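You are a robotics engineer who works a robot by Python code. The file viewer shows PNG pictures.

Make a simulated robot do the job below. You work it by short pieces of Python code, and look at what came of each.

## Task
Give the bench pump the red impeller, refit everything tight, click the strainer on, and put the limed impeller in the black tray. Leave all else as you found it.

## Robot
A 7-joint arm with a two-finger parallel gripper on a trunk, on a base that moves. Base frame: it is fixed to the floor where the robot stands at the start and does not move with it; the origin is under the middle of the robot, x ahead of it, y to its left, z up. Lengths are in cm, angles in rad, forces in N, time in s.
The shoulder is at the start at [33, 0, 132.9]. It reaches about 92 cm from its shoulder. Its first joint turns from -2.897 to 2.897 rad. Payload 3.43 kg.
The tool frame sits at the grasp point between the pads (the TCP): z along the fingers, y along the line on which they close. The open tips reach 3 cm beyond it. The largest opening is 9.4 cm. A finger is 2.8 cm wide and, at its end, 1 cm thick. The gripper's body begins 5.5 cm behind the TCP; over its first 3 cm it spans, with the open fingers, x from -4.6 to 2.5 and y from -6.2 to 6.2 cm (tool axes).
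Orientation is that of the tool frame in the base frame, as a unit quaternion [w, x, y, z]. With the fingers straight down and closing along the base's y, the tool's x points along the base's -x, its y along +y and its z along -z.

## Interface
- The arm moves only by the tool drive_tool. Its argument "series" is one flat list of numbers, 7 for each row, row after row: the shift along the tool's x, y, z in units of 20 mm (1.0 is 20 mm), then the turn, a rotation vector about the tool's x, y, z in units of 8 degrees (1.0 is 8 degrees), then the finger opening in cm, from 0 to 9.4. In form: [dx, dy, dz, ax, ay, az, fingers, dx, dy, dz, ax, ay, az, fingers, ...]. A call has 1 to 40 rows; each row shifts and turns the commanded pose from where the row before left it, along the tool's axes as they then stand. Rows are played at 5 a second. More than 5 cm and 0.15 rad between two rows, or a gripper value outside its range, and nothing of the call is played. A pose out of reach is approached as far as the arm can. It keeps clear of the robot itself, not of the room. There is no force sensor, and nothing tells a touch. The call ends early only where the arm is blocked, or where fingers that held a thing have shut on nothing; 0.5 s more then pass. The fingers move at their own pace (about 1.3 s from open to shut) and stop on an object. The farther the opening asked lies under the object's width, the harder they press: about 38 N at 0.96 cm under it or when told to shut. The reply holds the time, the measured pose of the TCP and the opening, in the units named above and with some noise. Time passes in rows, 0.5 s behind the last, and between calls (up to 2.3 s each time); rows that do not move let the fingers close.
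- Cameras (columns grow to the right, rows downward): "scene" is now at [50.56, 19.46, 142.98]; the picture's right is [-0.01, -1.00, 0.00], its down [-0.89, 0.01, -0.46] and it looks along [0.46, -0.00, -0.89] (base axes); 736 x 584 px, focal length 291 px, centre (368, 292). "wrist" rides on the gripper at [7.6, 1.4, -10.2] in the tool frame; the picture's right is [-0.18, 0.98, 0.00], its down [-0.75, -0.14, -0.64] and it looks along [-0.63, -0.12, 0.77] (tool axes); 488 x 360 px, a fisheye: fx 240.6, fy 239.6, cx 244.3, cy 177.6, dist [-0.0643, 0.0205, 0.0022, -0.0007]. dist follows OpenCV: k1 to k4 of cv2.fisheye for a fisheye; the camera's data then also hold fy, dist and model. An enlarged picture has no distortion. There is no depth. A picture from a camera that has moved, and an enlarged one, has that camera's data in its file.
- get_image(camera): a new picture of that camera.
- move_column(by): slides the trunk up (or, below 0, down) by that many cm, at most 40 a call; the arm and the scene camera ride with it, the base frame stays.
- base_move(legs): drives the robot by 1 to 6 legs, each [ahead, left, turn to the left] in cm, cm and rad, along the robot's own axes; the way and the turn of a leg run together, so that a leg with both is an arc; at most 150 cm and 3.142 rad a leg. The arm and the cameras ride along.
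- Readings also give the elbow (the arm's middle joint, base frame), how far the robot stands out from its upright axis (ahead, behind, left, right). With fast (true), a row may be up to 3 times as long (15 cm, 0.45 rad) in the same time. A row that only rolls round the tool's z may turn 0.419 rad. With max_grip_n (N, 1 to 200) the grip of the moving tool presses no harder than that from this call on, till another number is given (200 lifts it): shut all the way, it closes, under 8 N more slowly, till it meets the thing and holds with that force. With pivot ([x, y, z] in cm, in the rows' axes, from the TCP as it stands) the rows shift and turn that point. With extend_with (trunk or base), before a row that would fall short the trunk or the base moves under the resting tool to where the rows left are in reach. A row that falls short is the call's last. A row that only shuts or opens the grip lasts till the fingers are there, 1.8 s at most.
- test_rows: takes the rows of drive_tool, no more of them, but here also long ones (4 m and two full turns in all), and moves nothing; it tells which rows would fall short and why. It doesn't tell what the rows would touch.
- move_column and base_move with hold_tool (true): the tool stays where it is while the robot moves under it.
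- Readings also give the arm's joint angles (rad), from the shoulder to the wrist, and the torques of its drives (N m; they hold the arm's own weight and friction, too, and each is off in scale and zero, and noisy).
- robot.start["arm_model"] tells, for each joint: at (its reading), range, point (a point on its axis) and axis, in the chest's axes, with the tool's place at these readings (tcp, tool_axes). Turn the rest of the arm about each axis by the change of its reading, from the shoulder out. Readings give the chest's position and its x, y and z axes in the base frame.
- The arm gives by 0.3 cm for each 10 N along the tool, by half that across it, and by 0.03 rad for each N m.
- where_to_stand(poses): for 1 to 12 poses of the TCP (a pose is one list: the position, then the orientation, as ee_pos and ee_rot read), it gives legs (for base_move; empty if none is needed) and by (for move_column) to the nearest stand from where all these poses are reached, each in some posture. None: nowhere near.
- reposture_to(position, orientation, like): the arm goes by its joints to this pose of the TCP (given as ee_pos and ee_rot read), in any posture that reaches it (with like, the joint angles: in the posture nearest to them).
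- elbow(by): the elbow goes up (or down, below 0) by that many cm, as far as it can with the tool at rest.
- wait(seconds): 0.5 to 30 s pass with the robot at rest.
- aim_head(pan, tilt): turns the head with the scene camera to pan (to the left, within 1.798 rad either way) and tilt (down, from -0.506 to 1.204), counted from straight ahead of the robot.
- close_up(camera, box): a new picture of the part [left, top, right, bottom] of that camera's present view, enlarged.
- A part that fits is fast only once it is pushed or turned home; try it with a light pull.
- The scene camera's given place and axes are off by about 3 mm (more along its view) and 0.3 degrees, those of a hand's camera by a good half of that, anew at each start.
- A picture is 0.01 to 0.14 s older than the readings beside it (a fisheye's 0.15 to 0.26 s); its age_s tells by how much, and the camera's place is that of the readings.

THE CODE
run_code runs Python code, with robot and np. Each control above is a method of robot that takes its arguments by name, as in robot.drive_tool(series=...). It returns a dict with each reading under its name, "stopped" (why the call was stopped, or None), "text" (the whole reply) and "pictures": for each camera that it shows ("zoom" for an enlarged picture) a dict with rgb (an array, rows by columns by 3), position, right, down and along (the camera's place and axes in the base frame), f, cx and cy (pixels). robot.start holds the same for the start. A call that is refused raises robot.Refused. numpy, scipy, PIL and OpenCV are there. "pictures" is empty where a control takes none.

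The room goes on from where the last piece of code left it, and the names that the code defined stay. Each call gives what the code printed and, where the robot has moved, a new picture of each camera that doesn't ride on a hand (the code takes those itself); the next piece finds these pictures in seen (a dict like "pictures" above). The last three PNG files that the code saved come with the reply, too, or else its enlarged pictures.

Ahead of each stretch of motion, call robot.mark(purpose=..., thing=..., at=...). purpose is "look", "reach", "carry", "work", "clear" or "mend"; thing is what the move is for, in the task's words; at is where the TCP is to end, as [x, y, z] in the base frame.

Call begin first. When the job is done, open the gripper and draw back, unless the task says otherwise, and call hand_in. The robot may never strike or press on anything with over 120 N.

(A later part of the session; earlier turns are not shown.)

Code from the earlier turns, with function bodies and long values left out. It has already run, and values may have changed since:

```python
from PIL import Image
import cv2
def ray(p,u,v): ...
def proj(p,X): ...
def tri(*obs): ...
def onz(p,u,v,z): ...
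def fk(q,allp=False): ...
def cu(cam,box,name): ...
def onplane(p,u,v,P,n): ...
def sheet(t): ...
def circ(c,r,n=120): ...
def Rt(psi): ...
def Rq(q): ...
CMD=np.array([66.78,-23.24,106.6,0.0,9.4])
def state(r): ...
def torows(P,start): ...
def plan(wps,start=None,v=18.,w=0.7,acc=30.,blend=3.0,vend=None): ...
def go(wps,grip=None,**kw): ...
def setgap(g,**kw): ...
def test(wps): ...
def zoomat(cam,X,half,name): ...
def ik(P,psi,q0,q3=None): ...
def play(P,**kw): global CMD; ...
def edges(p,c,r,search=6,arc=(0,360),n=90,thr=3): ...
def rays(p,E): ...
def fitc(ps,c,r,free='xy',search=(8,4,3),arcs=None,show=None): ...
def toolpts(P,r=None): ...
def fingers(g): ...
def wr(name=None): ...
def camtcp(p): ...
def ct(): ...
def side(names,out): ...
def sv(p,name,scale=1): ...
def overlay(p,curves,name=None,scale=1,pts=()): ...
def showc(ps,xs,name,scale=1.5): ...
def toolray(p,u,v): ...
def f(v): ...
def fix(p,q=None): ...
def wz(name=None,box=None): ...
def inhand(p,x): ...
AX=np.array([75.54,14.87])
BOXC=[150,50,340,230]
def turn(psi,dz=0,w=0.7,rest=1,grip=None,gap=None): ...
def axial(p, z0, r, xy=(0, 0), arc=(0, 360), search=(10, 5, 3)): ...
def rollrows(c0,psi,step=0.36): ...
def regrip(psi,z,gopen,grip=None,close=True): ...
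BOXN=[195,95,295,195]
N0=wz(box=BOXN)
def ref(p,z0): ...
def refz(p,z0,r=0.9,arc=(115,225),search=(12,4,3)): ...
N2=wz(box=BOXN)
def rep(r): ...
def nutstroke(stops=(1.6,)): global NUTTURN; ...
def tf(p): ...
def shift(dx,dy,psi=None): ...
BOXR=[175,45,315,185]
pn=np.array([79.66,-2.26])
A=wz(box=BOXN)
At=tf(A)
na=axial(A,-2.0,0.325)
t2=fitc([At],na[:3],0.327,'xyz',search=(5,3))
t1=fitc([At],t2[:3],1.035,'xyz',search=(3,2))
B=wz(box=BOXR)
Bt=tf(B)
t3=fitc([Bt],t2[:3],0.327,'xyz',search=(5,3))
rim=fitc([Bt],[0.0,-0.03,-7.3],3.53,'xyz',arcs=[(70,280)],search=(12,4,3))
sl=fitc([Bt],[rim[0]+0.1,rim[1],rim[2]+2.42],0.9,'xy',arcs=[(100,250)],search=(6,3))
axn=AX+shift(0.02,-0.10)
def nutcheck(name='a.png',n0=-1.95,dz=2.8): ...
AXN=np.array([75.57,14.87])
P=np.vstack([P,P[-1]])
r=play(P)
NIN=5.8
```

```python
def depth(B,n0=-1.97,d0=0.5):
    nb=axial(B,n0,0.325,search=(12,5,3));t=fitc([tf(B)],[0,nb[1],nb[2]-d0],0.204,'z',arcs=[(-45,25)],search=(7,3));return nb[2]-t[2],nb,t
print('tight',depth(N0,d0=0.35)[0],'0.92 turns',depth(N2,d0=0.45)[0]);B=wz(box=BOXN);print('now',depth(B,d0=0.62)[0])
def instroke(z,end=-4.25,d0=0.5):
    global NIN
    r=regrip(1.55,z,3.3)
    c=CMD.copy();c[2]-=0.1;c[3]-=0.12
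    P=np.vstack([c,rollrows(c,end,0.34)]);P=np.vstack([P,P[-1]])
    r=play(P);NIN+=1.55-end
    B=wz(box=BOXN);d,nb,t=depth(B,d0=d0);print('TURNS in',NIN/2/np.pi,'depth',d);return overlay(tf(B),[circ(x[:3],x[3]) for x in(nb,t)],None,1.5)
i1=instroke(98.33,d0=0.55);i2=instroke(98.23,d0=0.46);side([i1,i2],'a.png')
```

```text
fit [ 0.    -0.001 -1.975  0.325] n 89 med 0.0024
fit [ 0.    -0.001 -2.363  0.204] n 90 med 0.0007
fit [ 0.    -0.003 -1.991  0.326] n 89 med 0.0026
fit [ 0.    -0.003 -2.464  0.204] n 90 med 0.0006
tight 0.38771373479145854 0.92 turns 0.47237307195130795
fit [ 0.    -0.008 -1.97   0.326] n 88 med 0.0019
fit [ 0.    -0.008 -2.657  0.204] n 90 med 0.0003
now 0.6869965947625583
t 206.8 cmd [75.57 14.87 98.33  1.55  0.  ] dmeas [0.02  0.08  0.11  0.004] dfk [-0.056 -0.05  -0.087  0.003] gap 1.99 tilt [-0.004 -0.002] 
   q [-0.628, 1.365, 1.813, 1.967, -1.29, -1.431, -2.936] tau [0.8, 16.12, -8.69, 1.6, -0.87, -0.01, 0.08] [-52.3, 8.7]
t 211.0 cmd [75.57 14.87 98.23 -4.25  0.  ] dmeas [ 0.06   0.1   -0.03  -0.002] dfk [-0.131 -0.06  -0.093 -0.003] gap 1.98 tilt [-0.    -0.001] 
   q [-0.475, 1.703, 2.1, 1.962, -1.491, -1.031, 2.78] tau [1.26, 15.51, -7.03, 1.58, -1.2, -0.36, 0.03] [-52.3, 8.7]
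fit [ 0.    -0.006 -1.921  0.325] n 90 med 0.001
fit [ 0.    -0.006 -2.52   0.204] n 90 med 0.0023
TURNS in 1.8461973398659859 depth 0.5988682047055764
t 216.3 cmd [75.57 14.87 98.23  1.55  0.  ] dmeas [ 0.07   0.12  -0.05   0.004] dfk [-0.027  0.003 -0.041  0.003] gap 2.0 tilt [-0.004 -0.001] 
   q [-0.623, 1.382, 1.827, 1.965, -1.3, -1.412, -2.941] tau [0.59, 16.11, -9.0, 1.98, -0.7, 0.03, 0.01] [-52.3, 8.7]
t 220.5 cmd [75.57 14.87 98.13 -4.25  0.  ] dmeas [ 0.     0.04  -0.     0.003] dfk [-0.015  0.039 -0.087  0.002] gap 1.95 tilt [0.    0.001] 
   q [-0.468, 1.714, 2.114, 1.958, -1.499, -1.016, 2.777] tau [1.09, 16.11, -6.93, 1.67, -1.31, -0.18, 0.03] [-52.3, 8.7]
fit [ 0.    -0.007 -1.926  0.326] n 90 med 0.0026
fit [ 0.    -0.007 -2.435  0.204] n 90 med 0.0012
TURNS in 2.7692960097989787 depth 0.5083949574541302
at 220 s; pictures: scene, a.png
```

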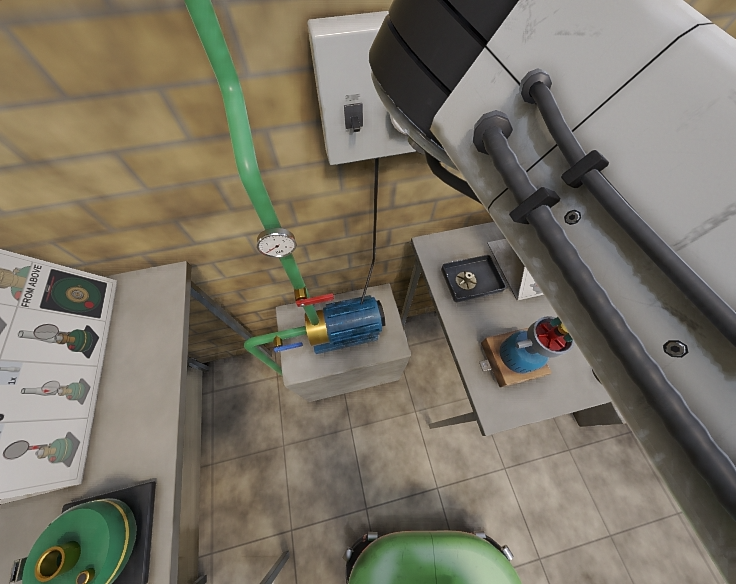

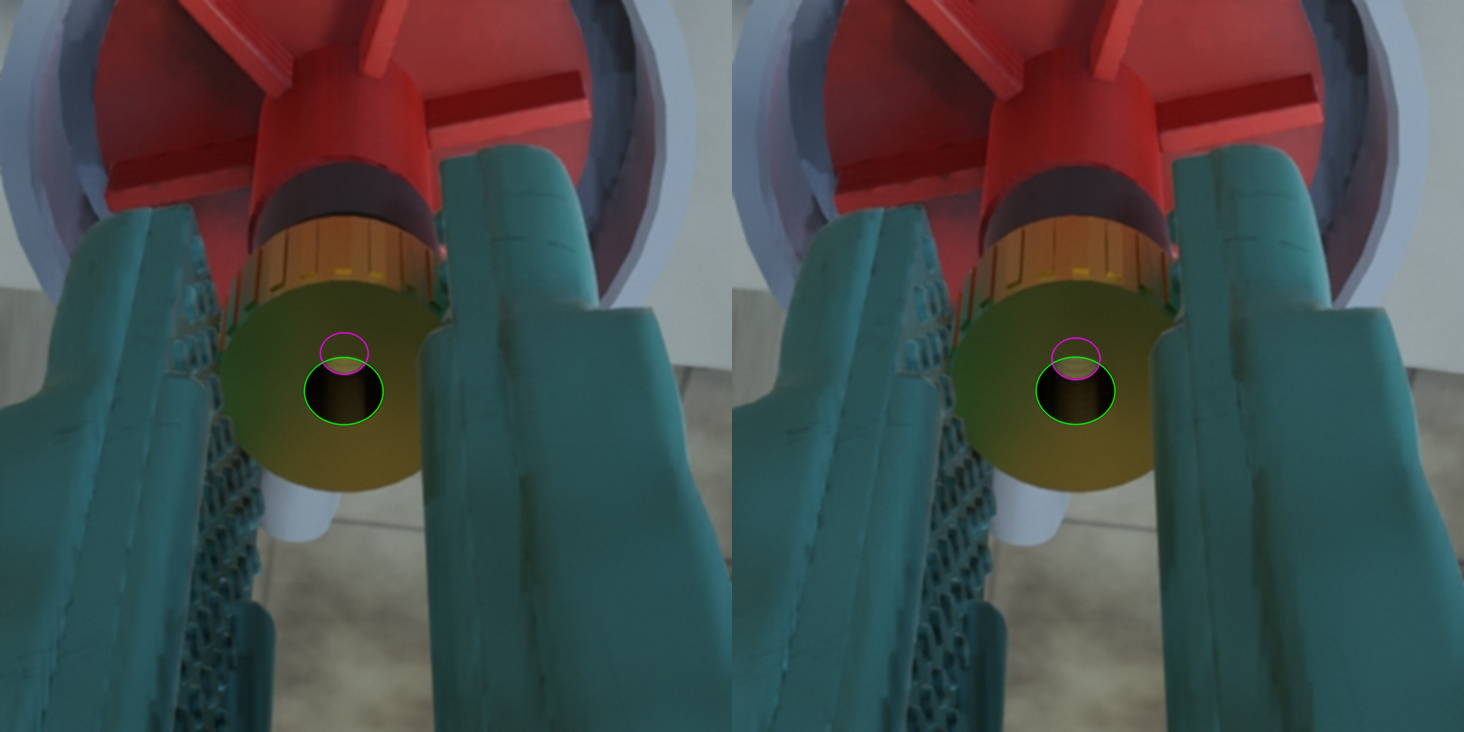

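```python
i1=instroke(98.17,d0=0.42)
r=regrip(1.55,98.08,3.3)
r=turn(-0.1,dz=-0.03);NIN+=1.65
B=wz(box=BOXN);d,nb,t=depth(B,d0=0.39);print('TURNS in',NIN/2/np.pi,'depth',d);Nt0=B
side([i1,overlay(tf(B),[circ(x[:3],x[3]) for x in(nb,t)],None,1.5)],'a.png')
```

```text
t 226.2 cmd [75.57 14.87 98.17  1.55  0.  ] dmeas [ 0.01   0.    -0.07   0.007] dfk [-0.016 -0.022 -0.145  0.009] gap 1.97 tilt [-0.004 -0.001] 
   q [-0.618, 1.391, 1.838, 1.962, -1.304, -1.398, -2.95] tau [0.57, 15.87, -9.04, 1.86, -0.82, -0.01, 0.07] [-52.3, 8.7]
t 230.5 cmd [75.57 14.87 98.07 -4.25  0.  ] dmeas [-0.14   0.09  -0.15   0.001] dfk [-0.129 -0.025 -0.392 -0.004] gap 1.97 tilt [ 0.    -0.001] 
   q [-0.464, 1.709, 2.121, 1.957, -1.491, -1.009, 2.777] tau [0.83, 16.53, -7.61, 1.38, -1.38, -0.12, 0.02] [-52.3, 8.7]
fit [ 0.    -0.003 -1.841  0.325] n 89 med 0.0022
fit [ 0.    -0.003 -2.257  0.204] n 90 med 0.0001
TURNS in 3.6923946797319718 depth 0.4158060220345974
t 236.0 cmd [75.57 14.87 98.08  1.55  0.  ] dmeas [-0.14   0.13  -0.12   0.004] dfk [-0.039  0.02  -0.126  0.005] gap 1.99 tilt [-0.003 -0.001] 
   q [-0.616, 1.4, 1.847, 1.963, -1.307, -1.386, -2.95] tau [0.42, 16.18, -8.83, 2.01, -0.8, -0.07, 0.08] [-52.3, 8.7]
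t 239.3 cmd [75.57 14.87 98.05 -0.1   0.  ] dmeas [-0.13   0.1   -0.12   0.004] dfk [-0.092 -0.014 -0.035  0.003] gap 1.99 tilt [-0.002  0.004] 
   q [-0.559, 1.536, 1.953, 1.96, -1.388, -1.237, -1.342] tau [1.31, 15.74, -7.9, 2.3, -1.49, -0.1, 0.1] [-52.3, 8.7]
fit [ 0.    -0.008 -1.945  0.327] n 88 med 0.0026
fit [ 0.    -0.008 -2.334  0.204] n 90 med 0.0017
TURNS in 3.955000335833599 depth 0.3892096558675917
at 239 s; pictures: scene, a.png
```

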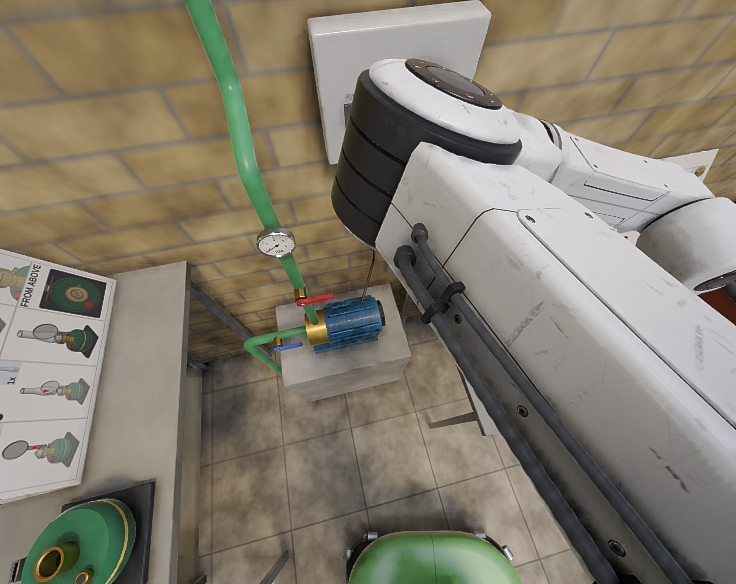

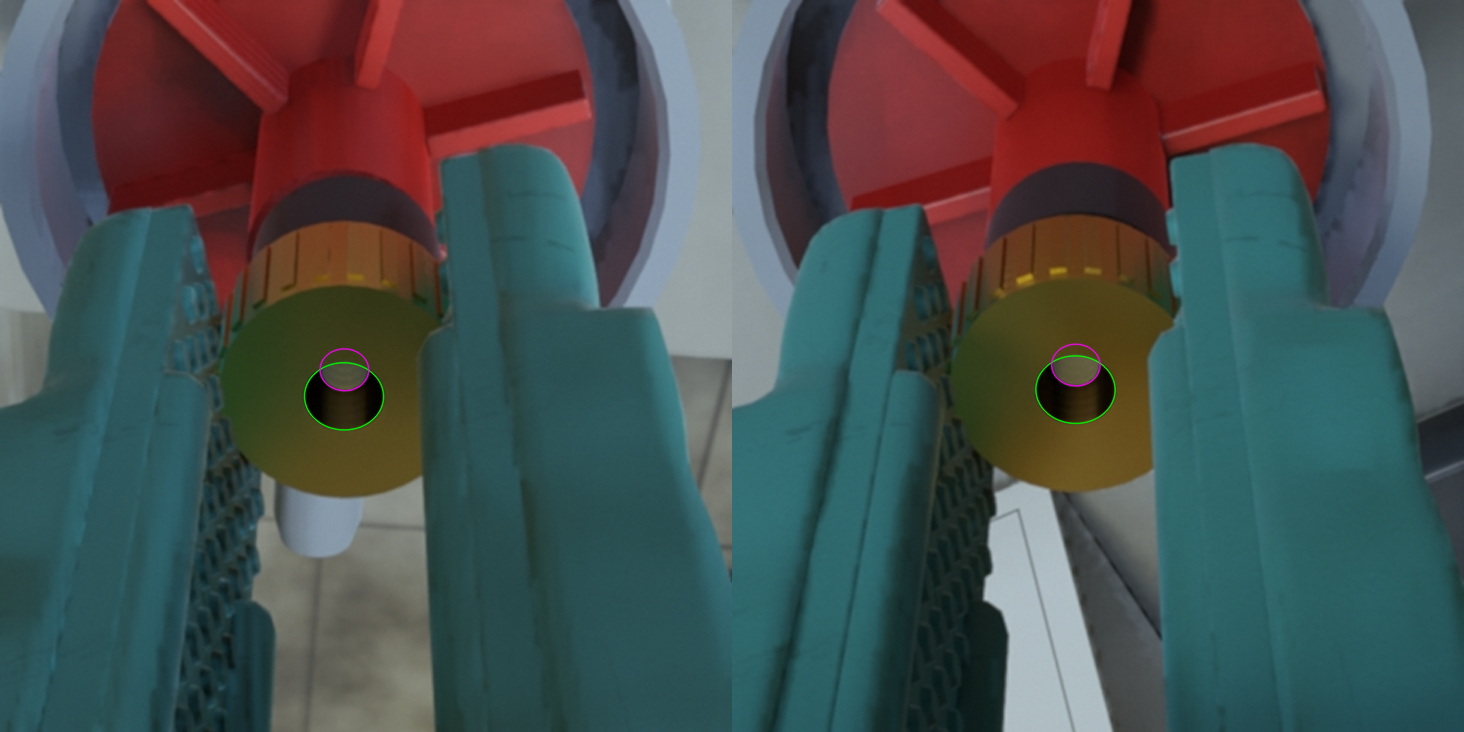

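```python
def unwrap(p,c,r,z0,z1,a0=110,a1=230,n=720,m=60):
    a=np.radians(np.linspace(a0,a1,n));zz=np.linspace(z0,z1,m);A_,Z=np.meshgrid(a,zz)
    X=np.stack([c[0]+r*np.cos(A_),c[1]+r*np.sin(A_),Z],-1).reshape(-1,3)
    q=proj(tf(p),X).reshape(m,n,2).astype(np.float32);return cv2.remap(p['rgb'],q[...,0],q[...,1],cv2.INTER_CUBIC)
strips=[unwrap(Nt0,(0,0),1.04,-2.9,-1.95)]
for k in range(5):
    c=CMD.copy();c1=c.copy();c1[3]-=0.1;c[3]-=0.2
    r=play([c1,c]);NIN+=0.2
    B=wz(box=BOXN);strips.append(unwrap(B,(0,0),1.04,-2.9,-1.95))
    if r['joint torques'][6]>0.33: break
Image.fromarray(np.vstack(strips)).resize((1080,90*len(strips))).save('a.png');print(depth(B,d0=0.39)[0],NIN/2/np.pi);sv(B,'b.png',1.3)
```

```text
t 240.1 cmd [75.57 14.87 98.05 -0.3   0.  ] dmeas [-0.13   0.1   -0.12   0.007] dfk [-0.046 -0.008 -0.039  0.007] gap 1.99 tilt [-0.     0.003] 
   q [-0.552, 1.553, 1.967, 1.96, -1.396, -1.216, -1.15] tau [1.58, 15.69, -7.32, 2.39, -1.34, -0.16, 0.08] [-52.3, 8.7]
t 240.8 cmd [75.57 14.87 98.05 -0.5   0.  ] dmeas [-0.14   0.1   -0.12   0.009] dfk [-0.039 -0.022 -0.046  0.008] gap 1.99 tilt [0.001 0.004] 
   q [-0.548, 1.559, 1.972, 1.96, -1.398, -1.21, -0.955] tau [1.69, 16.03, -7.32, 2.44, -1.2, -0.28, 0.2] [-52.3, 8.7]
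t 241.5 cmd [75.57 14.87 98.05 -0.7   0.  ] dmeas [-0.18  0.12 -0.13  0.01] dfk [-0.074  0.005 -0.177  0.01 ] gap 1.98 tilt [0.004 0.002] 
   q [-0.543, 1.571, 1.986, 1.962, -1.4, -1.19, -0.763] tau [1.23, 16.1, -7.95, 2.15, -1.09, -0.01, 0.25] [-52.3, 8.7]
t 242.2 cmd [75.57 14.87 98.05 -0.9   0.  ] dmeas [-0.16   0.12  -0.14   0.007] dfk [-0.069  0.001 -0.254  0.009] gap 1.94 tilt [ 0.004 -0.002] 
   q [-0.543, 1.574, 1.991, 1.962, -1.401, -1.18, -0.562] tau [1.03, 15.19, -8.06, 1.83, -1.22, 0.05, 0.12] [-52.3, 8.7]
t 242.9 cmd [75.57 14.87 98.05 -1.1   0.  ] dmeas [-0.16   0.13  -0.14   0.015] dfk [-0.051  0.021 -0.101  0.015] gap 1.98 tilt [-0.001  0.003] 
   q [-0.531, 1.597, 2.007, 1.958, -1.424, -1.161, -0.367] tau [2.29, 15.95, -8.19, 1.44, -0.85, 0.43, 0.32] [-52.3, 8.7]
fit [ 0.     0.001 -1.843  0.322] n 90 med 0.0027
fit [ 0.     0.001 -2.216  0.204] n 90 med 0.0001
0.3731229195253718 4.114155278925494
at 243 s; pictures: scene, a.png, b.png
```

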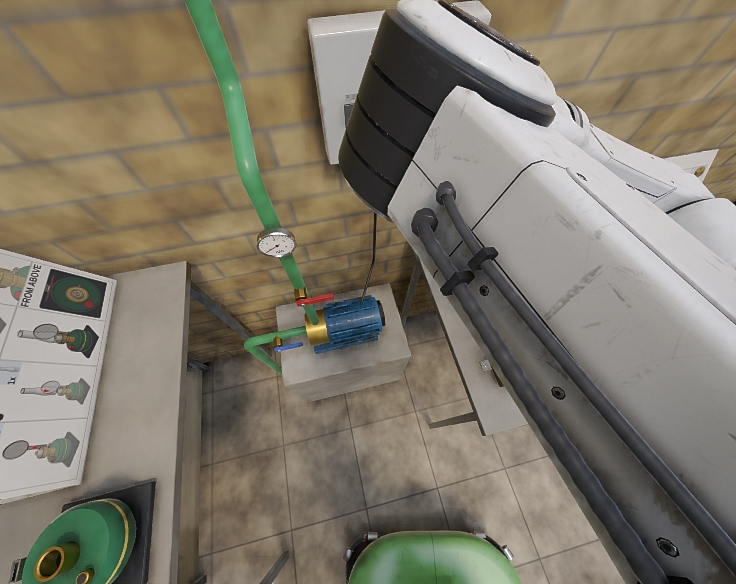

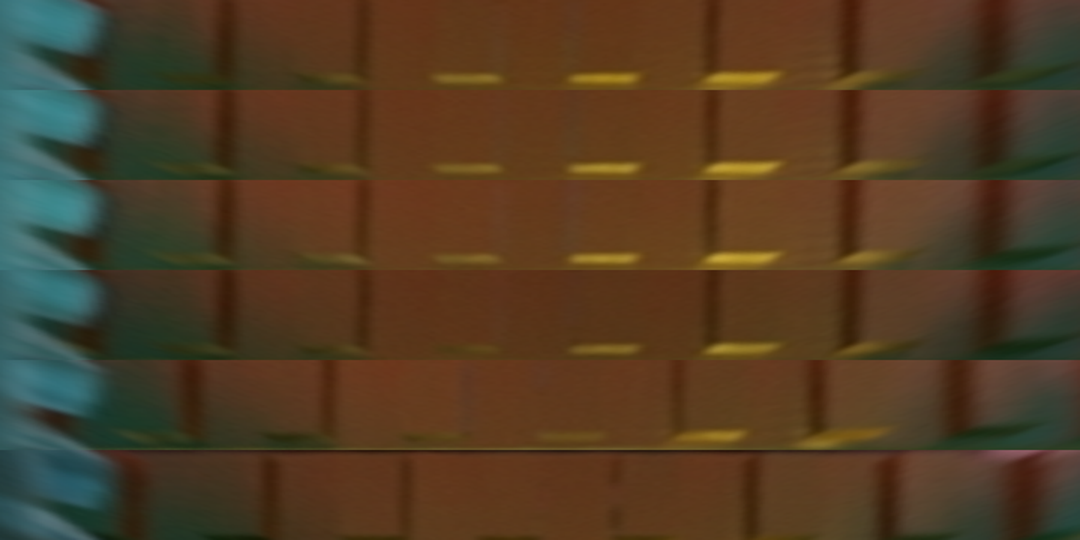

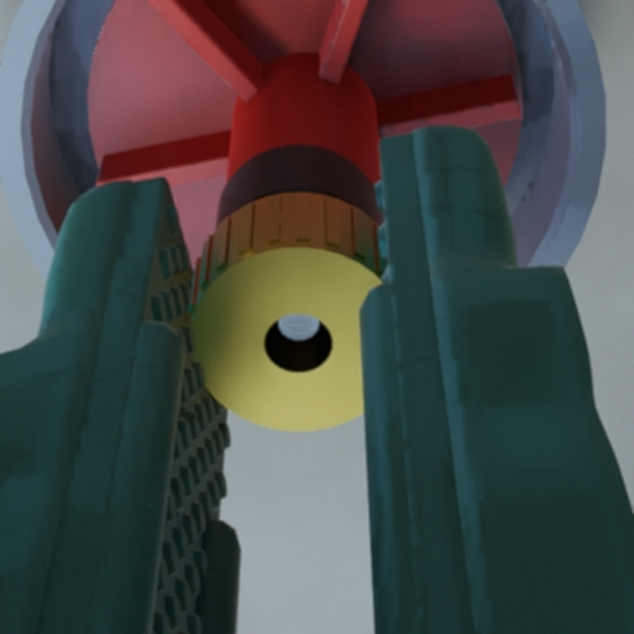

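```python
robot.mark(purpose='clear',thing='brass nut',at=[*AX,102])
r=setgap(3.6)
A=wz(box=BOXN);print(depth(A,d0=0.39)[0])
pc=np.array([72.3,-7.5])
robot.mark(purpose='reach',thing='pump cover',at=[*pc,77.1])
P=plan([[*AXN,102.5,-1.1,3.6],[73,0,101.5,-0.6,8],[*pc,90,-0.25,9.4],[*pc,79.2,0,9.4]],blend=[2,7,5],v=20,w=0.72,acc=22)
r=play(np.vstack([P,P[-1],P[-1]]));print(r['elbow'])
B=wz(box=BOXC);Bt=tf(B);c1=fitc([Bt],[0,0,-4.1],3.93,'xyz',search=(14,5,3));c2=fitc([Bt],[c1[0],c1[1],c1[2]+2.81],1.369,'xyz',search=(6,3))
S8p=zoomat('scene',[75.5,14.9,93.5],26,'b.png')
side([overlay(A,[],None,1.5),overlay(Bt,[circ(t[:3],t[3]) for t in(c1,c2)],None,1.5)],'a.png')
```

```text
t 243.8 cmd [75.57 14.87 98.05 -1.1   3.6 ] dmeas [-0.16  -0.01  -0.02   0.003] dfk [-0.151 -0.122 -0.102  0.003] gap 3.63 tilt [-0.     0.003] 
   q [-0.527, 1.597, 2.007, 1.96, -1.422, -1.161, -0.361] tau [0.0, 16.78, -8.51, 0.94, -0.84, -0.09, 0.05] [-52.3, 8.7]
fit [ 0.     0.156 -1.932  0.326] n 89 med 0.0031
fit [ 0.     0.156 -2.302  0.204] n 90 med 0.0005
0.3696593892082636
t 247.4 cmd [72.3 -7.5 79.2  0.   9.4] dmeas [0.16  0.07  0.    0.002] dfk [ 0.06  -0.029 -0.251  0.003] gap 9.36 tilt [-0.003 -0.002] 
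   q [0.141, 1.152, 1.979, 1.203, -1.286, -1.063, -1.508] tau [0.51, 19.9, -7.58, 2.01, -0.75, -0.12, 0.02] [-52.3, 8.7]
[73.38, 20.88, 116.88]
fit [-0.096  0.029 -3.974  3.93 ] n 79 med 0.0065
fit [-0.052  0.011 -1.198  1.369] n 90 med 0.0006
at 247 s; pictures: scene, b.png, a.png
```

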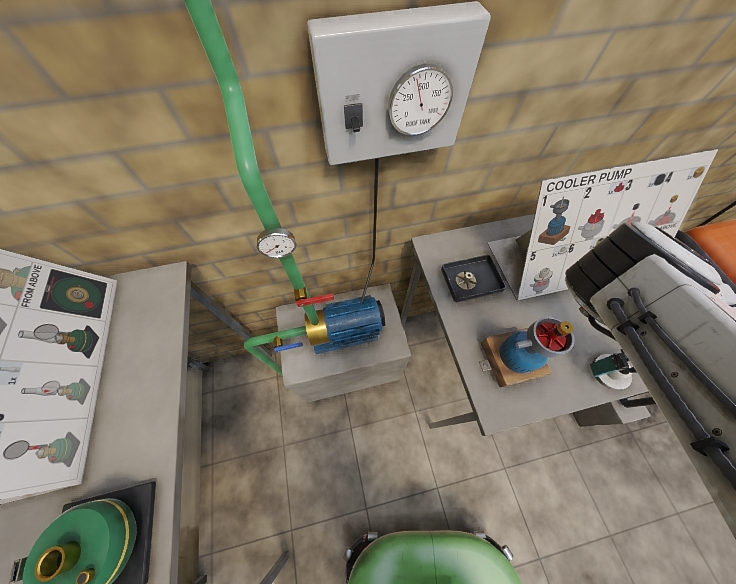

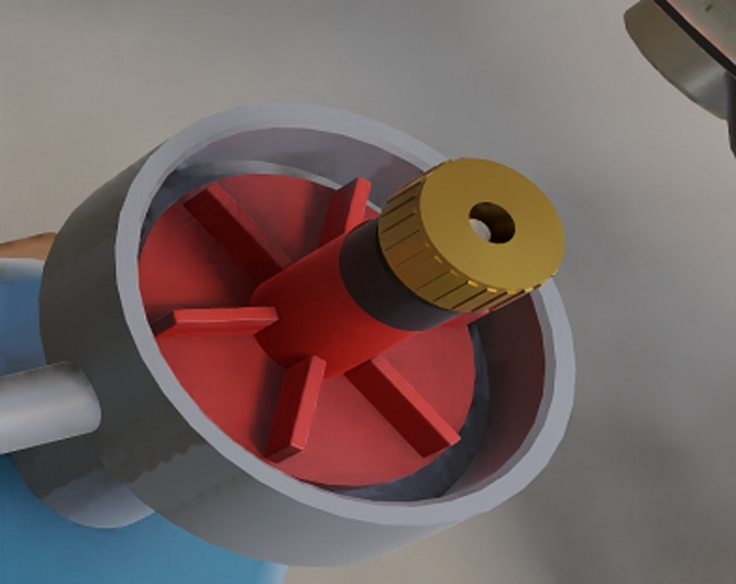

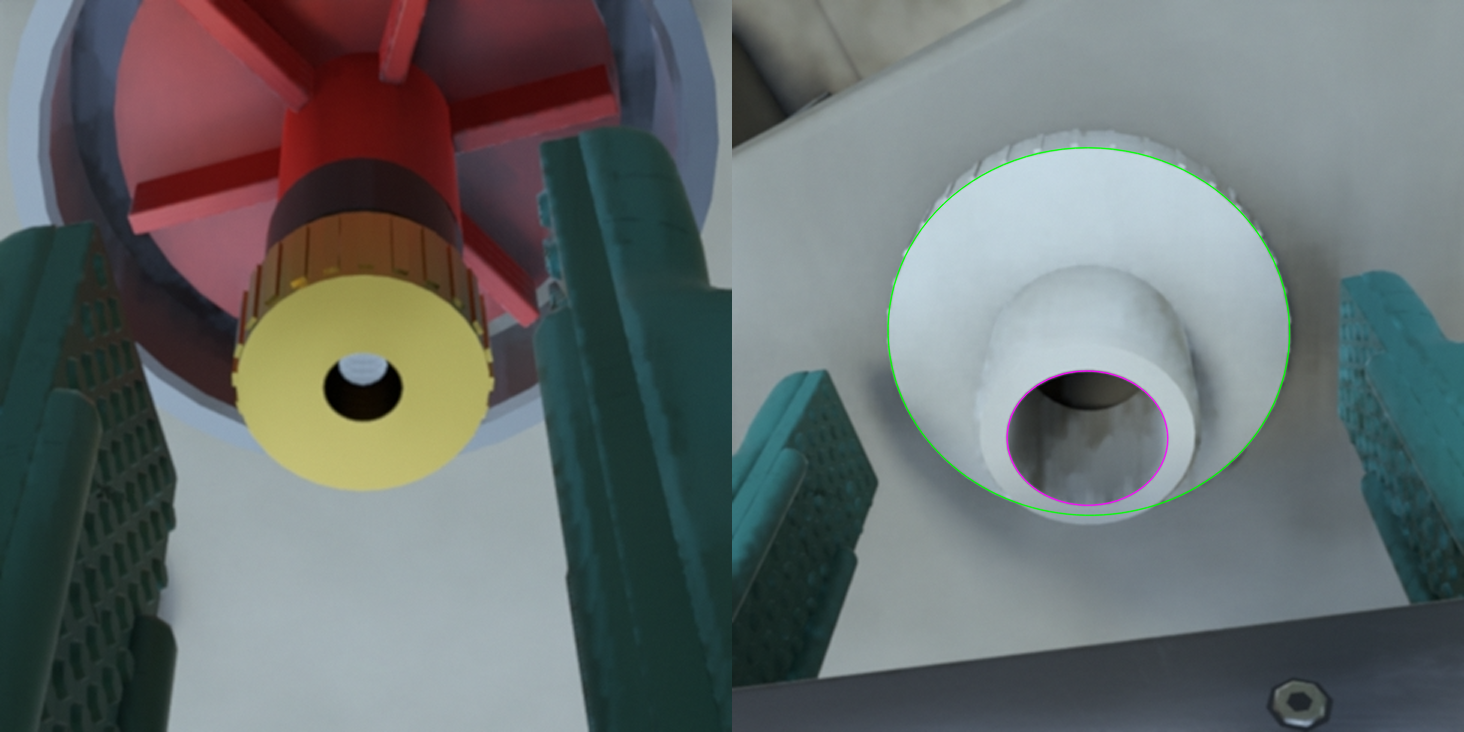

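```python
pc=pc+shift(-0.09,0.04)
P=plan([[*pc,77.25,0,9.4]],v=6,acc=15)
r=play(np.vstack([P,[*pc,77.25,0,0]]),max_grip_n=30)
A=wz(box=BOXC);At=tf(A);c1=fitc([At],[0,-0.015,-2.05],3.93,'xyz',search=(10,5,3));c2=fitc([At],[c1[0],c1[1],c1[2]+2.81],1.369,'xyz',search=(6,3))
assert 7.7<r['finger_gap']<8.1 and abs(c1[0])<0.15
robot.mark(purpose='carry',thing='pump cover',at=[*AXN,95.2])
P=plan([[*pc,90,0.35,0],[73,0,102.5,0.9,0],[*AXN,103,1.45,0],[*AXN,100.0,1.52,0]],blend=[5,6,2],v=20,w=0.72,acc=20)
r=play(np.vstack([P,P[-1],P[-1]]));print(r['elbow'])
B=wz(box=[150,20,340,210]);Bt=tf(B);c1b=fitc([Bt],c1[:3],3.93,'xyz',search=(6,3))
rim=fitc([Bt],[0.0,-0.03,-7.75],3.53,'xyz',arcs=[(100,240)],search=(12,4,3))
side([overlay(At,[circ(t[:3],t[3]) for t in(c1,c2)],None,1.5),overlay(Bt,[circ(t[:3],t[3]) for t in(c1b,rim)],None,1.5)],'a.png')
```

```text
t 249.7 cmd [72.21 -7.46 77.25  0.    0.  ] dmeas [ 0.02  -0.1    0.08   0.002] dfk [ 0.09  -0.063  0.015  0.003] gap 7.87 tilt [-0.002 -0.004] 
   q [0.161, 1.133, 2.0, 1.155, -1.295, -1.025, -1.492] tau [-0.13, 19.16, -7.02, 1.73, -0.65, -0.04, 0.05] [-52.3, 8.7]
fit [-0.032 -0.007 -2.208  3.93 ] n 73 med 0.0069
fit [ 0.005 -0.03   0.591  1.369] n 87 med 0.0011
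t 253.6 cmd [ 75.57  14.87 100.     1.52   0.  ] dmeas [-0.1   -0.03  -0.02   0.004] dfk [-0.051 -0.091 -0.111  0.002] gap 7.87 tilt [0.002 0.003] 
   q [-0.592, 1.492, 1.864, 1.983, -1.375, -1.339, -2.948] tau [0.35, 16.56, -8.78, 1.56, -0.94, -0.05, 0.05] [-52.3, 8.7]
[73.89, 46.85, 129.03]
fit [-0.043 -0.004 -2.196  3.93 ] n 68 med 0.0093
fit [-0.184  0.096 -6.427  3.53 ] n 74 med 0.0143
at 254 s; pictures: scene, a.png
```

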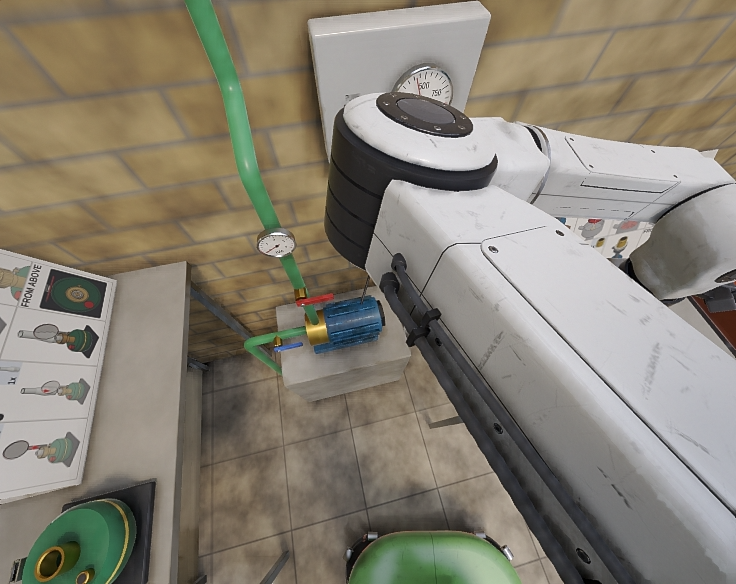

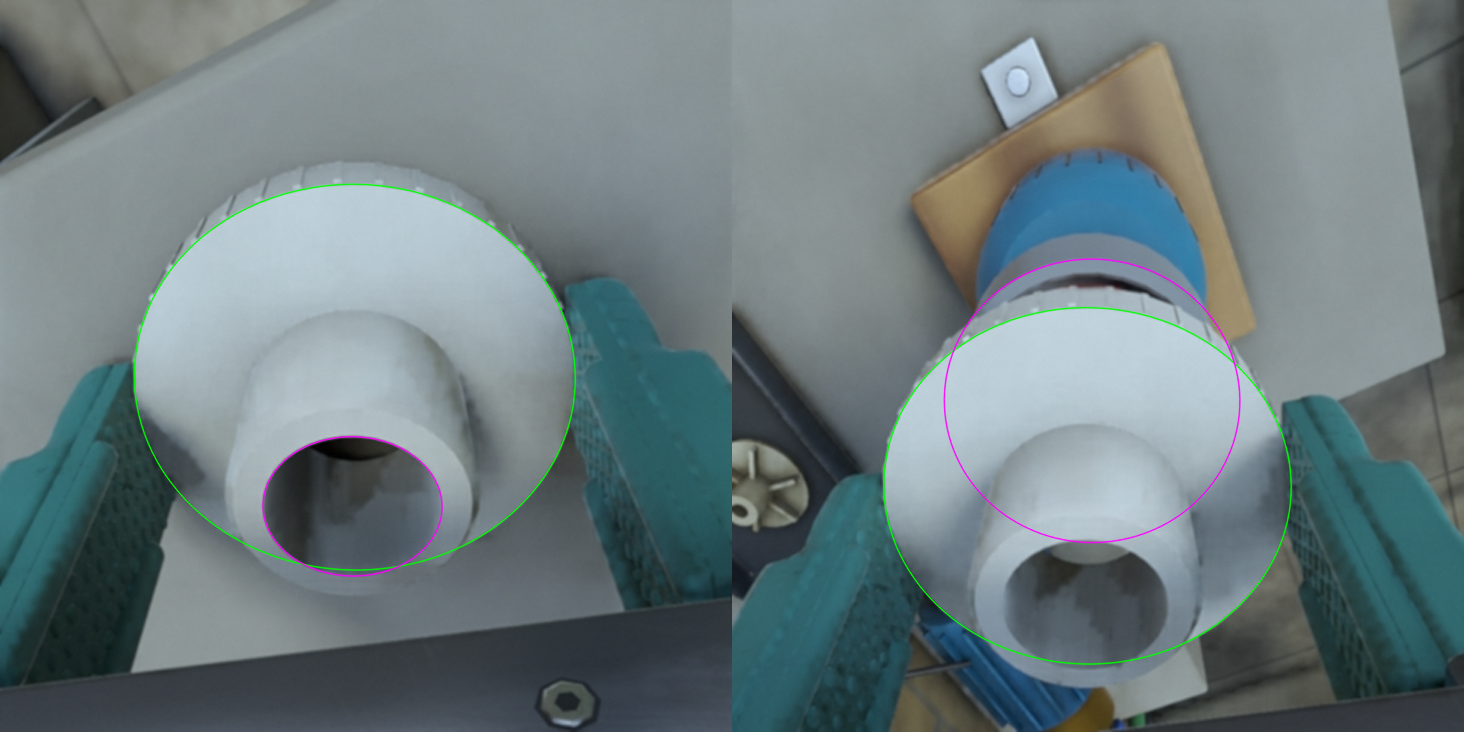

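```python
rim=fitc([Bt],[0.0,-0.03,-7.75],3.53,'xy',arcs=[(130,205)],search=(6,3))
assert abs(rim[0])<0.18 and abs(rim[1])<0.18
P=plan([[*AXN,95.75,1.52,0]],v=4,acc=8)
r=play(np.vstack([P,P[-1]]))
def covcheck(d0,name='a.png'):
    B=wz(box=BOXC);c=axial(B,-2.15,3.93);n=axial(B,c[2]+d0,0.317,search=(10,4,3));print('NUT top above cover',round(n[2]-c[2],3),'(tight 3.53)')
    showc([tf(B)],[c,n],name,1.5);return B,c,n
covcheck(2.5);
```

```text
fit [ 0.088 -0.008 -7.75   3.53 ] n 87 med 0.001
t 255.5 cmd [75.57 14.87 95.75  1.52  0.  ] dmeas [-0.09   0.05   0.02   0.004] dfk [-0.122 -0.052 -0.074  0.002] gap 7.87 tilt [0.001 0.003] 
   q [-0.581, 1.433, 1.934, 1.936, -1.302, -1.29, -2.941] tau [0.68, 16.57, -8.87, 2.04, -0.98, 0.02, 0.0] [-52.3, 8.7]
fit [ 0.    -0.013 -2.263  3.955] n 73 med 0.0086
fit [0.    0.021 0.27  0.321] n 90 med 0.0056
NUT top above cover 2.533 (tight 3.53)
at 256 s; pictures: scene, a.png
```

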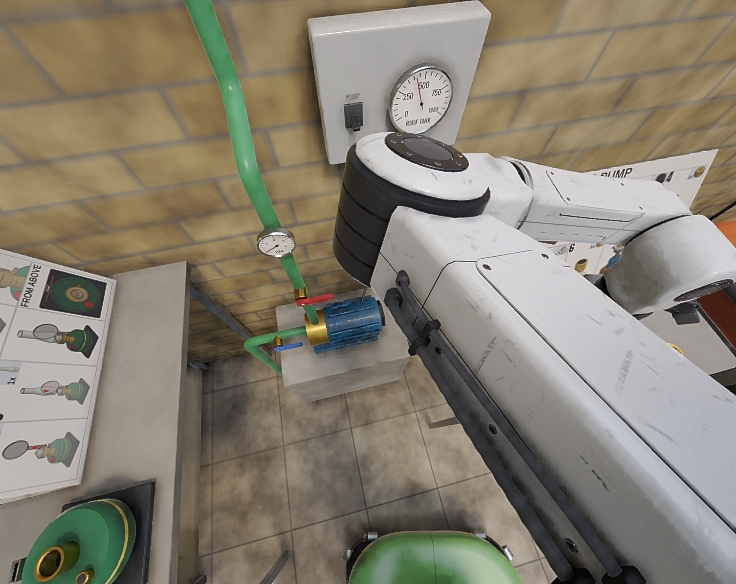

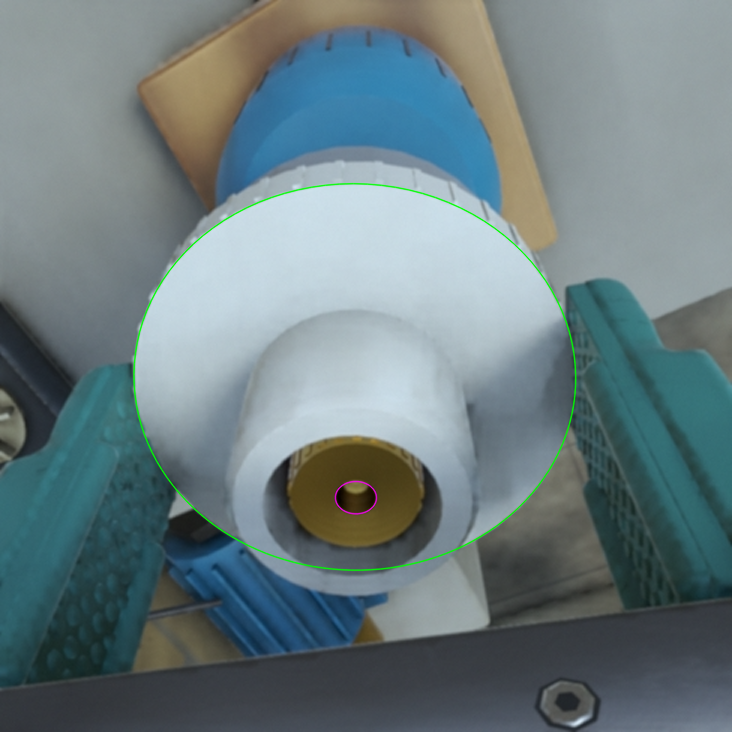

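```python
robot.mark(purpose='work',thing='pump cover',at=[*AXN,94.6])
AXC=np.array([75.56,14.88])
P=[[*AXC,95.5,1.52,0],[*AXC,95.25,1.52,0],[*AXC,95.1,1.48,0],[*AXC,95.02,1.37,0],[*AXC,94.97,1.23,0]]
P=np.vstack([P,rollrows(np.array(P[-1],float),-4.25,0.26)]);P=np.vstack([P,P[-1]])
r=play(P);CIN=5.77
covcheck(3.2);print(r['elbow'])
```

```text
t 261.5 cmd [75.56 14.88 94.97 -4.25  0.  ] dmeas [-0.05   0.04   0.07   0.007] dfk [-0.058 -0.061 -0.162  0.004] gap 7.86 tilt [-0.001  0.003] 
   q [-0.387, 1.728, 2.241, 1.913, -1.497, -0.892, 2.749] tau [1.22, 16.87, -6.56, -0.16, -0.3, 0.05, 0.07] [-52.3, 8.7]
fit [ 0.    -0.006 -2.22   3.929] n 71 med 0.0085
fit [ 0.    -0.004  0.989  0.322] n 89 med 0.0045
NUT top above cover 3.209 (tight 3.53)
[76.51, 40.27, 136.38]
at 261 s; pictures: scene, a.png
```

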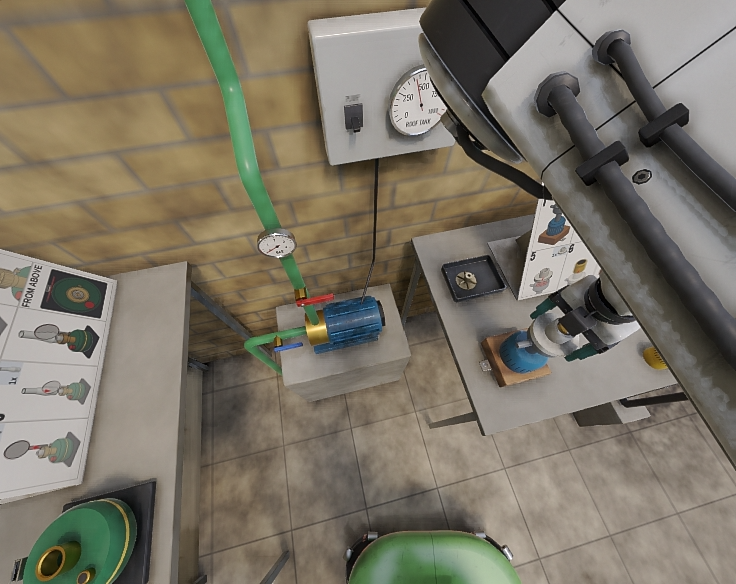

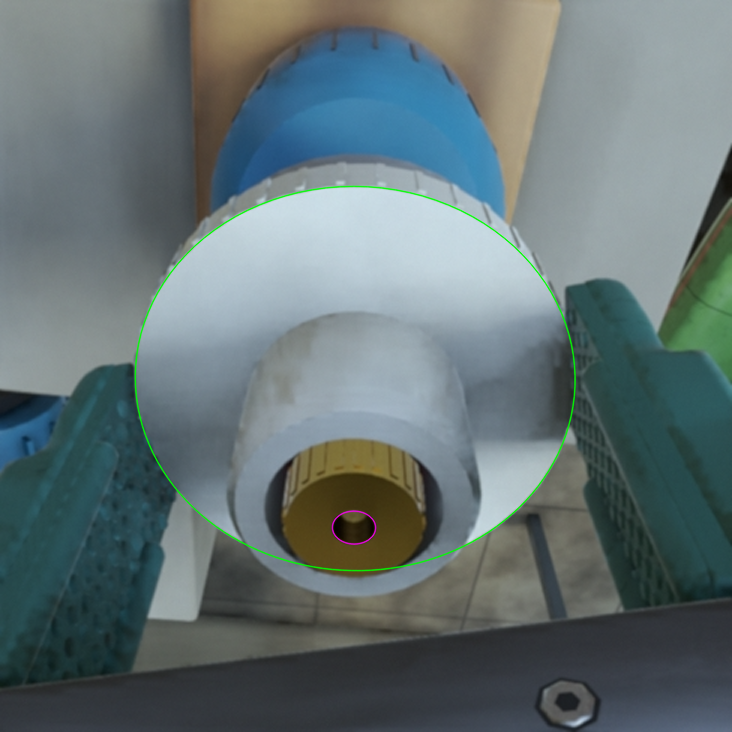

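```python
r=regrip(1.45,94.88,9.4)
c=CMD.copy();c[2]-=0.18;c[3]-=0.12
P=np.vstack([c,rollrows(c,-4.25,0.3)]);P=np.vstack([P,P[-1]])
r=play(P);CIN+=5.7
_,c_,n_=covcheck(3.48,'/tmp/a.png');left=(3.53-(n_[2]-c_[2]))/0.3*2*np.pi;print('left',left,'by count',4*np.pi-CIN)
r=regrip(-2.2,94.62,9.4)
r=turn(-3.0,dz=-0.05);CIN+=0.8
Ct0,c_,n_=covcheck(3.52);print(CIN/2/np.pi)
```

```text
t 267.4 cmd [75.56 14.88 94.88  1.45  0.  ] dmeas [0.01  0.2   0.05  0.005] dfk [-0.015 -0.023 -0.026  0.003] gap 7.9 tilt [-0.004 -0.001] 
   q [-0.578, 1.429, 1.953, 1.92, -1.3, -1.267, -2.864] tau [0.44, 16.14, -8.55, 1.54, -0.83, -0.04, 0.05] [-52.3, 8.7]
t 272.0 cmd [75.56 14.88 94.7  -4.25  0.  ] dmeas [ 0.08   0.03  -0.18   0.003] dfk [-0.054 -0.072 -0.24   0.002] gap 7.9 tilt [-0.004  0.001] 
   q [-0.377, 1.731, 2.258, 1.906, -1.504, -0.873, 2.754] tau [1.95, 18.14, -9.14, 0.3, -0.89, 0.53, 0.06] [-52.3, 8.7]
fit [ 0.    -0.023 -2.096  3.942] n 69 med 0.0063
fit [ 0.    -0.001  1.393  0.325] n 87 med 0.0018
NUT top above cover 3.489 (tight 3.53)
left 0.862462763404346 by count 1.0963706143591736
t 275.6 cmd [75.56 14.88 94.62 -2.2   0.  ] dmeas [ 0.08  -0.02  -0.09   0.008] dfk [-0.087 -0.031 -0.655  0.007] gap 7.87 tilt [-0.005 -0.   ] 
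   q [-0.429, 1.655, 2.189, 1.901, -1.445, -0.96, 0.71] tau [0.25, 17.29, -7.39, 0.53, -0.47, -0.01, 0.03] [-52.3, 8.7]
t 277.7 cmd [75.56 14.88 94.57 -3.    0.  ] dmeas [ 0.06  -0.01  -0.08   0.009] dfk [-0.063 -0.076 -0.05   0.008] gap 7.86 tilt [-0.004  0.001] 
   q [-0.405, 1.682, 2.22, 1.899, -1.464, -0.923, 1.501] tau [0.72, 17.92, -7.13, 0.15, -0.44, -0.06, 0.23] [-52.9, 8.1]
fit [ 0.    -0.02  -2.091  3.938] n 71 med 0.0059
fit [ 0.    -0.025  1.436  0.315] n 90 med 0.0008
NUT top above cover 3.527 (tight 3.53)
1.9528311517375558
at 278 s; pictures: scene, a.png, a.png
```

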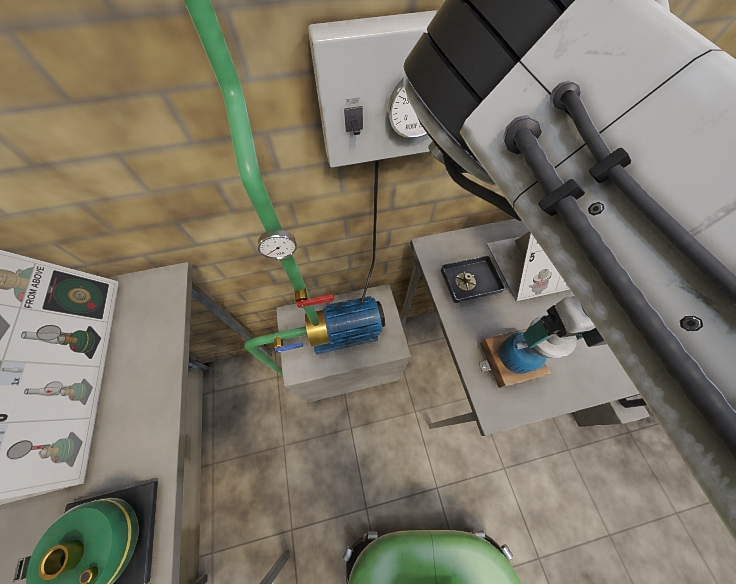

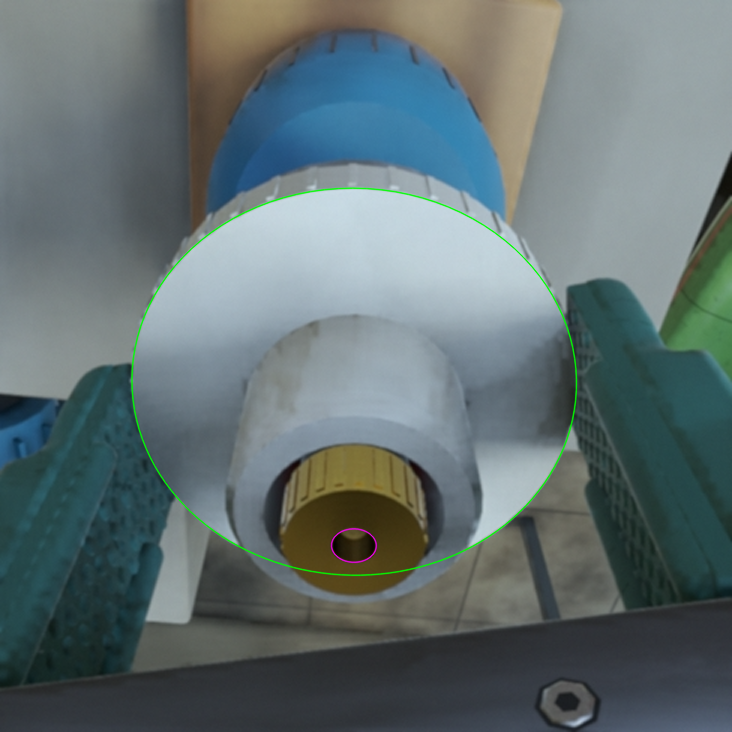

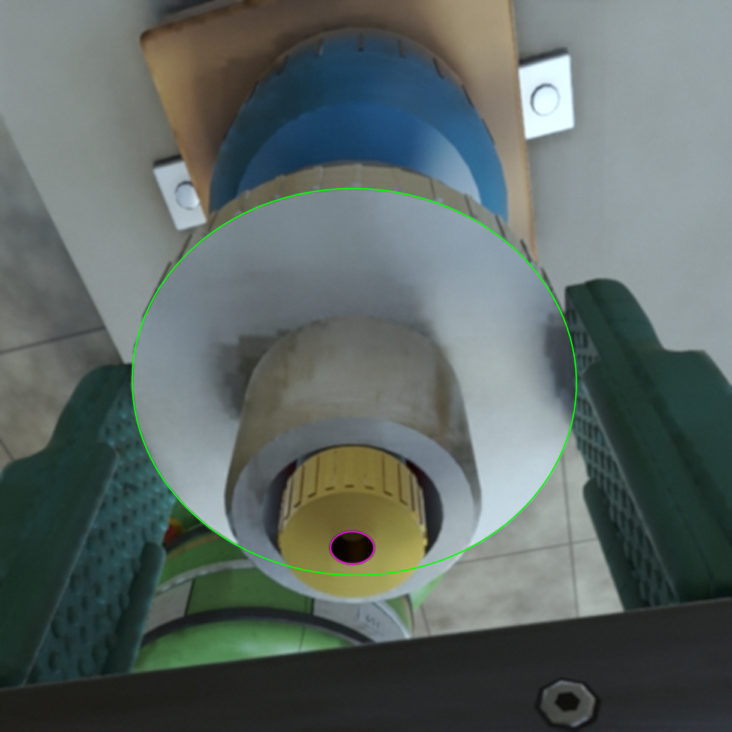

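```python
strips=[unwrap(Ct0,(0,-0.02),3.95,-3.3,-2.1)]
for k in range(5):
    c=CMD.copy();c1=c.copy();c1[3]-=0.08;c[3]-=0.16
    r=play([c1,c]);CIN+=0.16
    B=wz(box=BOXC);strips.append(unwrap(B,(0,-0.02),3.95,-3.3,-2.1))
    if r['joint torques'][6]>0.75: break
Image.fromarray(np.vstack(strips)).resize((1080,90*len(strips))).save('b.png');print(CIN/2/np.pi);covcheck(3.54);
```

```text
t 278.4 cmd [75.56 14.88 94.57 -3.16  0.  ] dmeas [ 0.06  -0.01  -0.09   0.018] dfk [-0.045 -0.056 -0.051  0.016] gap 7.86 tilt [-0.002  0.003] 
   q [-0.403, 1.684, 2.222, 1.899, -1.464, -0.922, 1.651] tau [0.85, 18.34, -7.15, 0.29, -0.38, -0.06, 0.27] [-52.9, 8.1]
t 279.2 cmd [75.56 14.88 94.57 -3.32  0.  ] dmeas [ 0.07   0.    -0.1    0.026] dfk [-0.043  0.019 -0.046  0.028] gap 7.86 tilt [-0.003  0.004] 
   q [-0.393, 1.698, 2.238, 1.899, -1.475, -0.904, 1.798] tau [0.86, 17.87, -7.59, 0.21, 0.16, -0.2, 0.79] [-52.9, 8.1]
2.0037607335269625
fit [ 0.    -0.014 -2.087  3.939] n 68 med 0.0069
fit [ 0.    -0.023  1.453  0.317] n 83 med 0.0014
NUT top above cover 3.54 (tight 3.53)
at 279 s; pictures: scene, b.png, a.png
```

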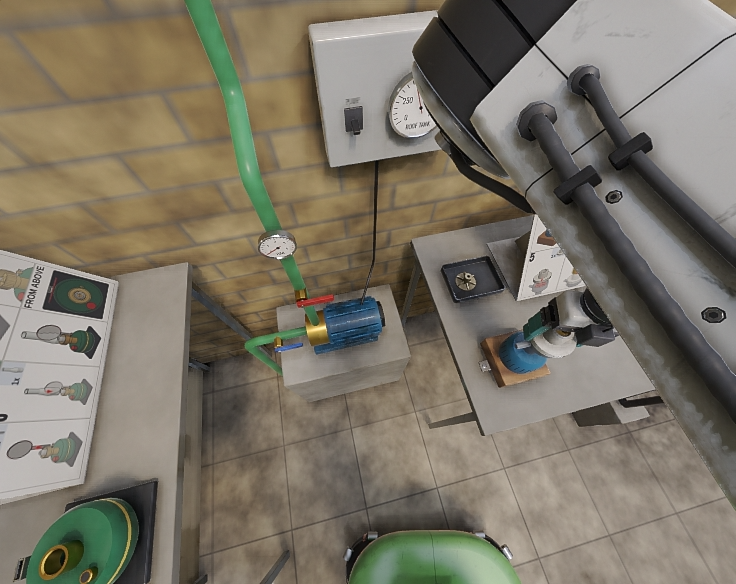

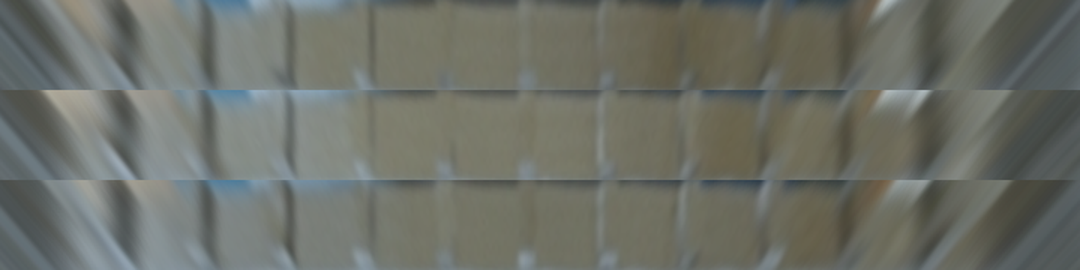

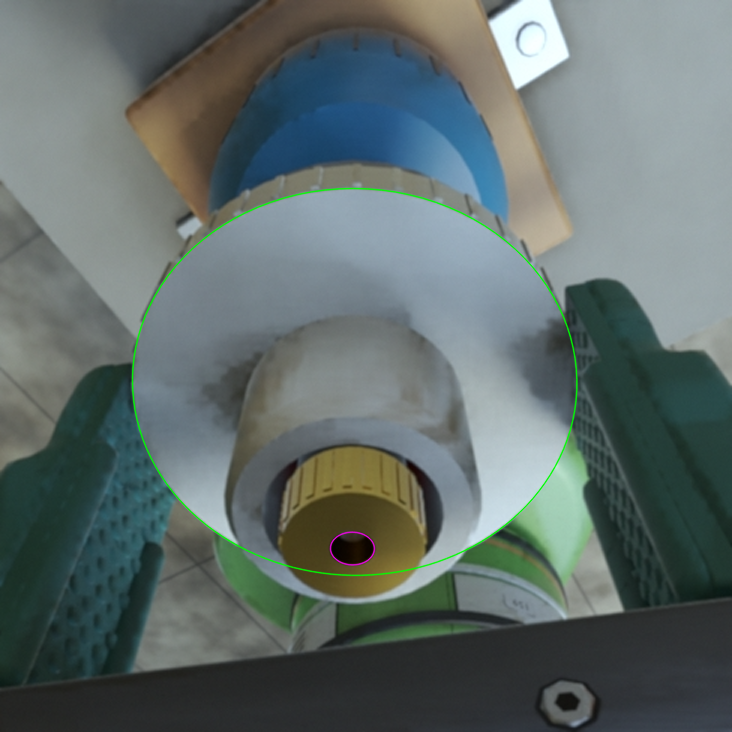

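```python
c=CMD.copy();c[3]-=0.022
r=play([c]);B=wz(box=BOXC);strips.append(unwrap(B,(0,-0.02),3.95,-3.3,-2.1))
Image.fromarray(np.vstack(strips)).resize((1080,90*len(strips))).save('b.png')
```

```text
t 279.6 cmd [75.56  14.88  94.57  -3.342  0.   ] dmeas [ 0.1    0.    -0.1    0.042] dfk [-0.025 -0.    -0.108  0.043] gap 7.87 tilt [-0.004  0.004] 
   q [-0.393, 1.696, 2.238, 1.897, -1.475, -0.904, 1.806] tau [1.21, 17.96, -7.37, 0.26, 0.29, -0.2, 1.15] [-52.9, 8.1]
at 280 s; pictures: scene, b.png
```

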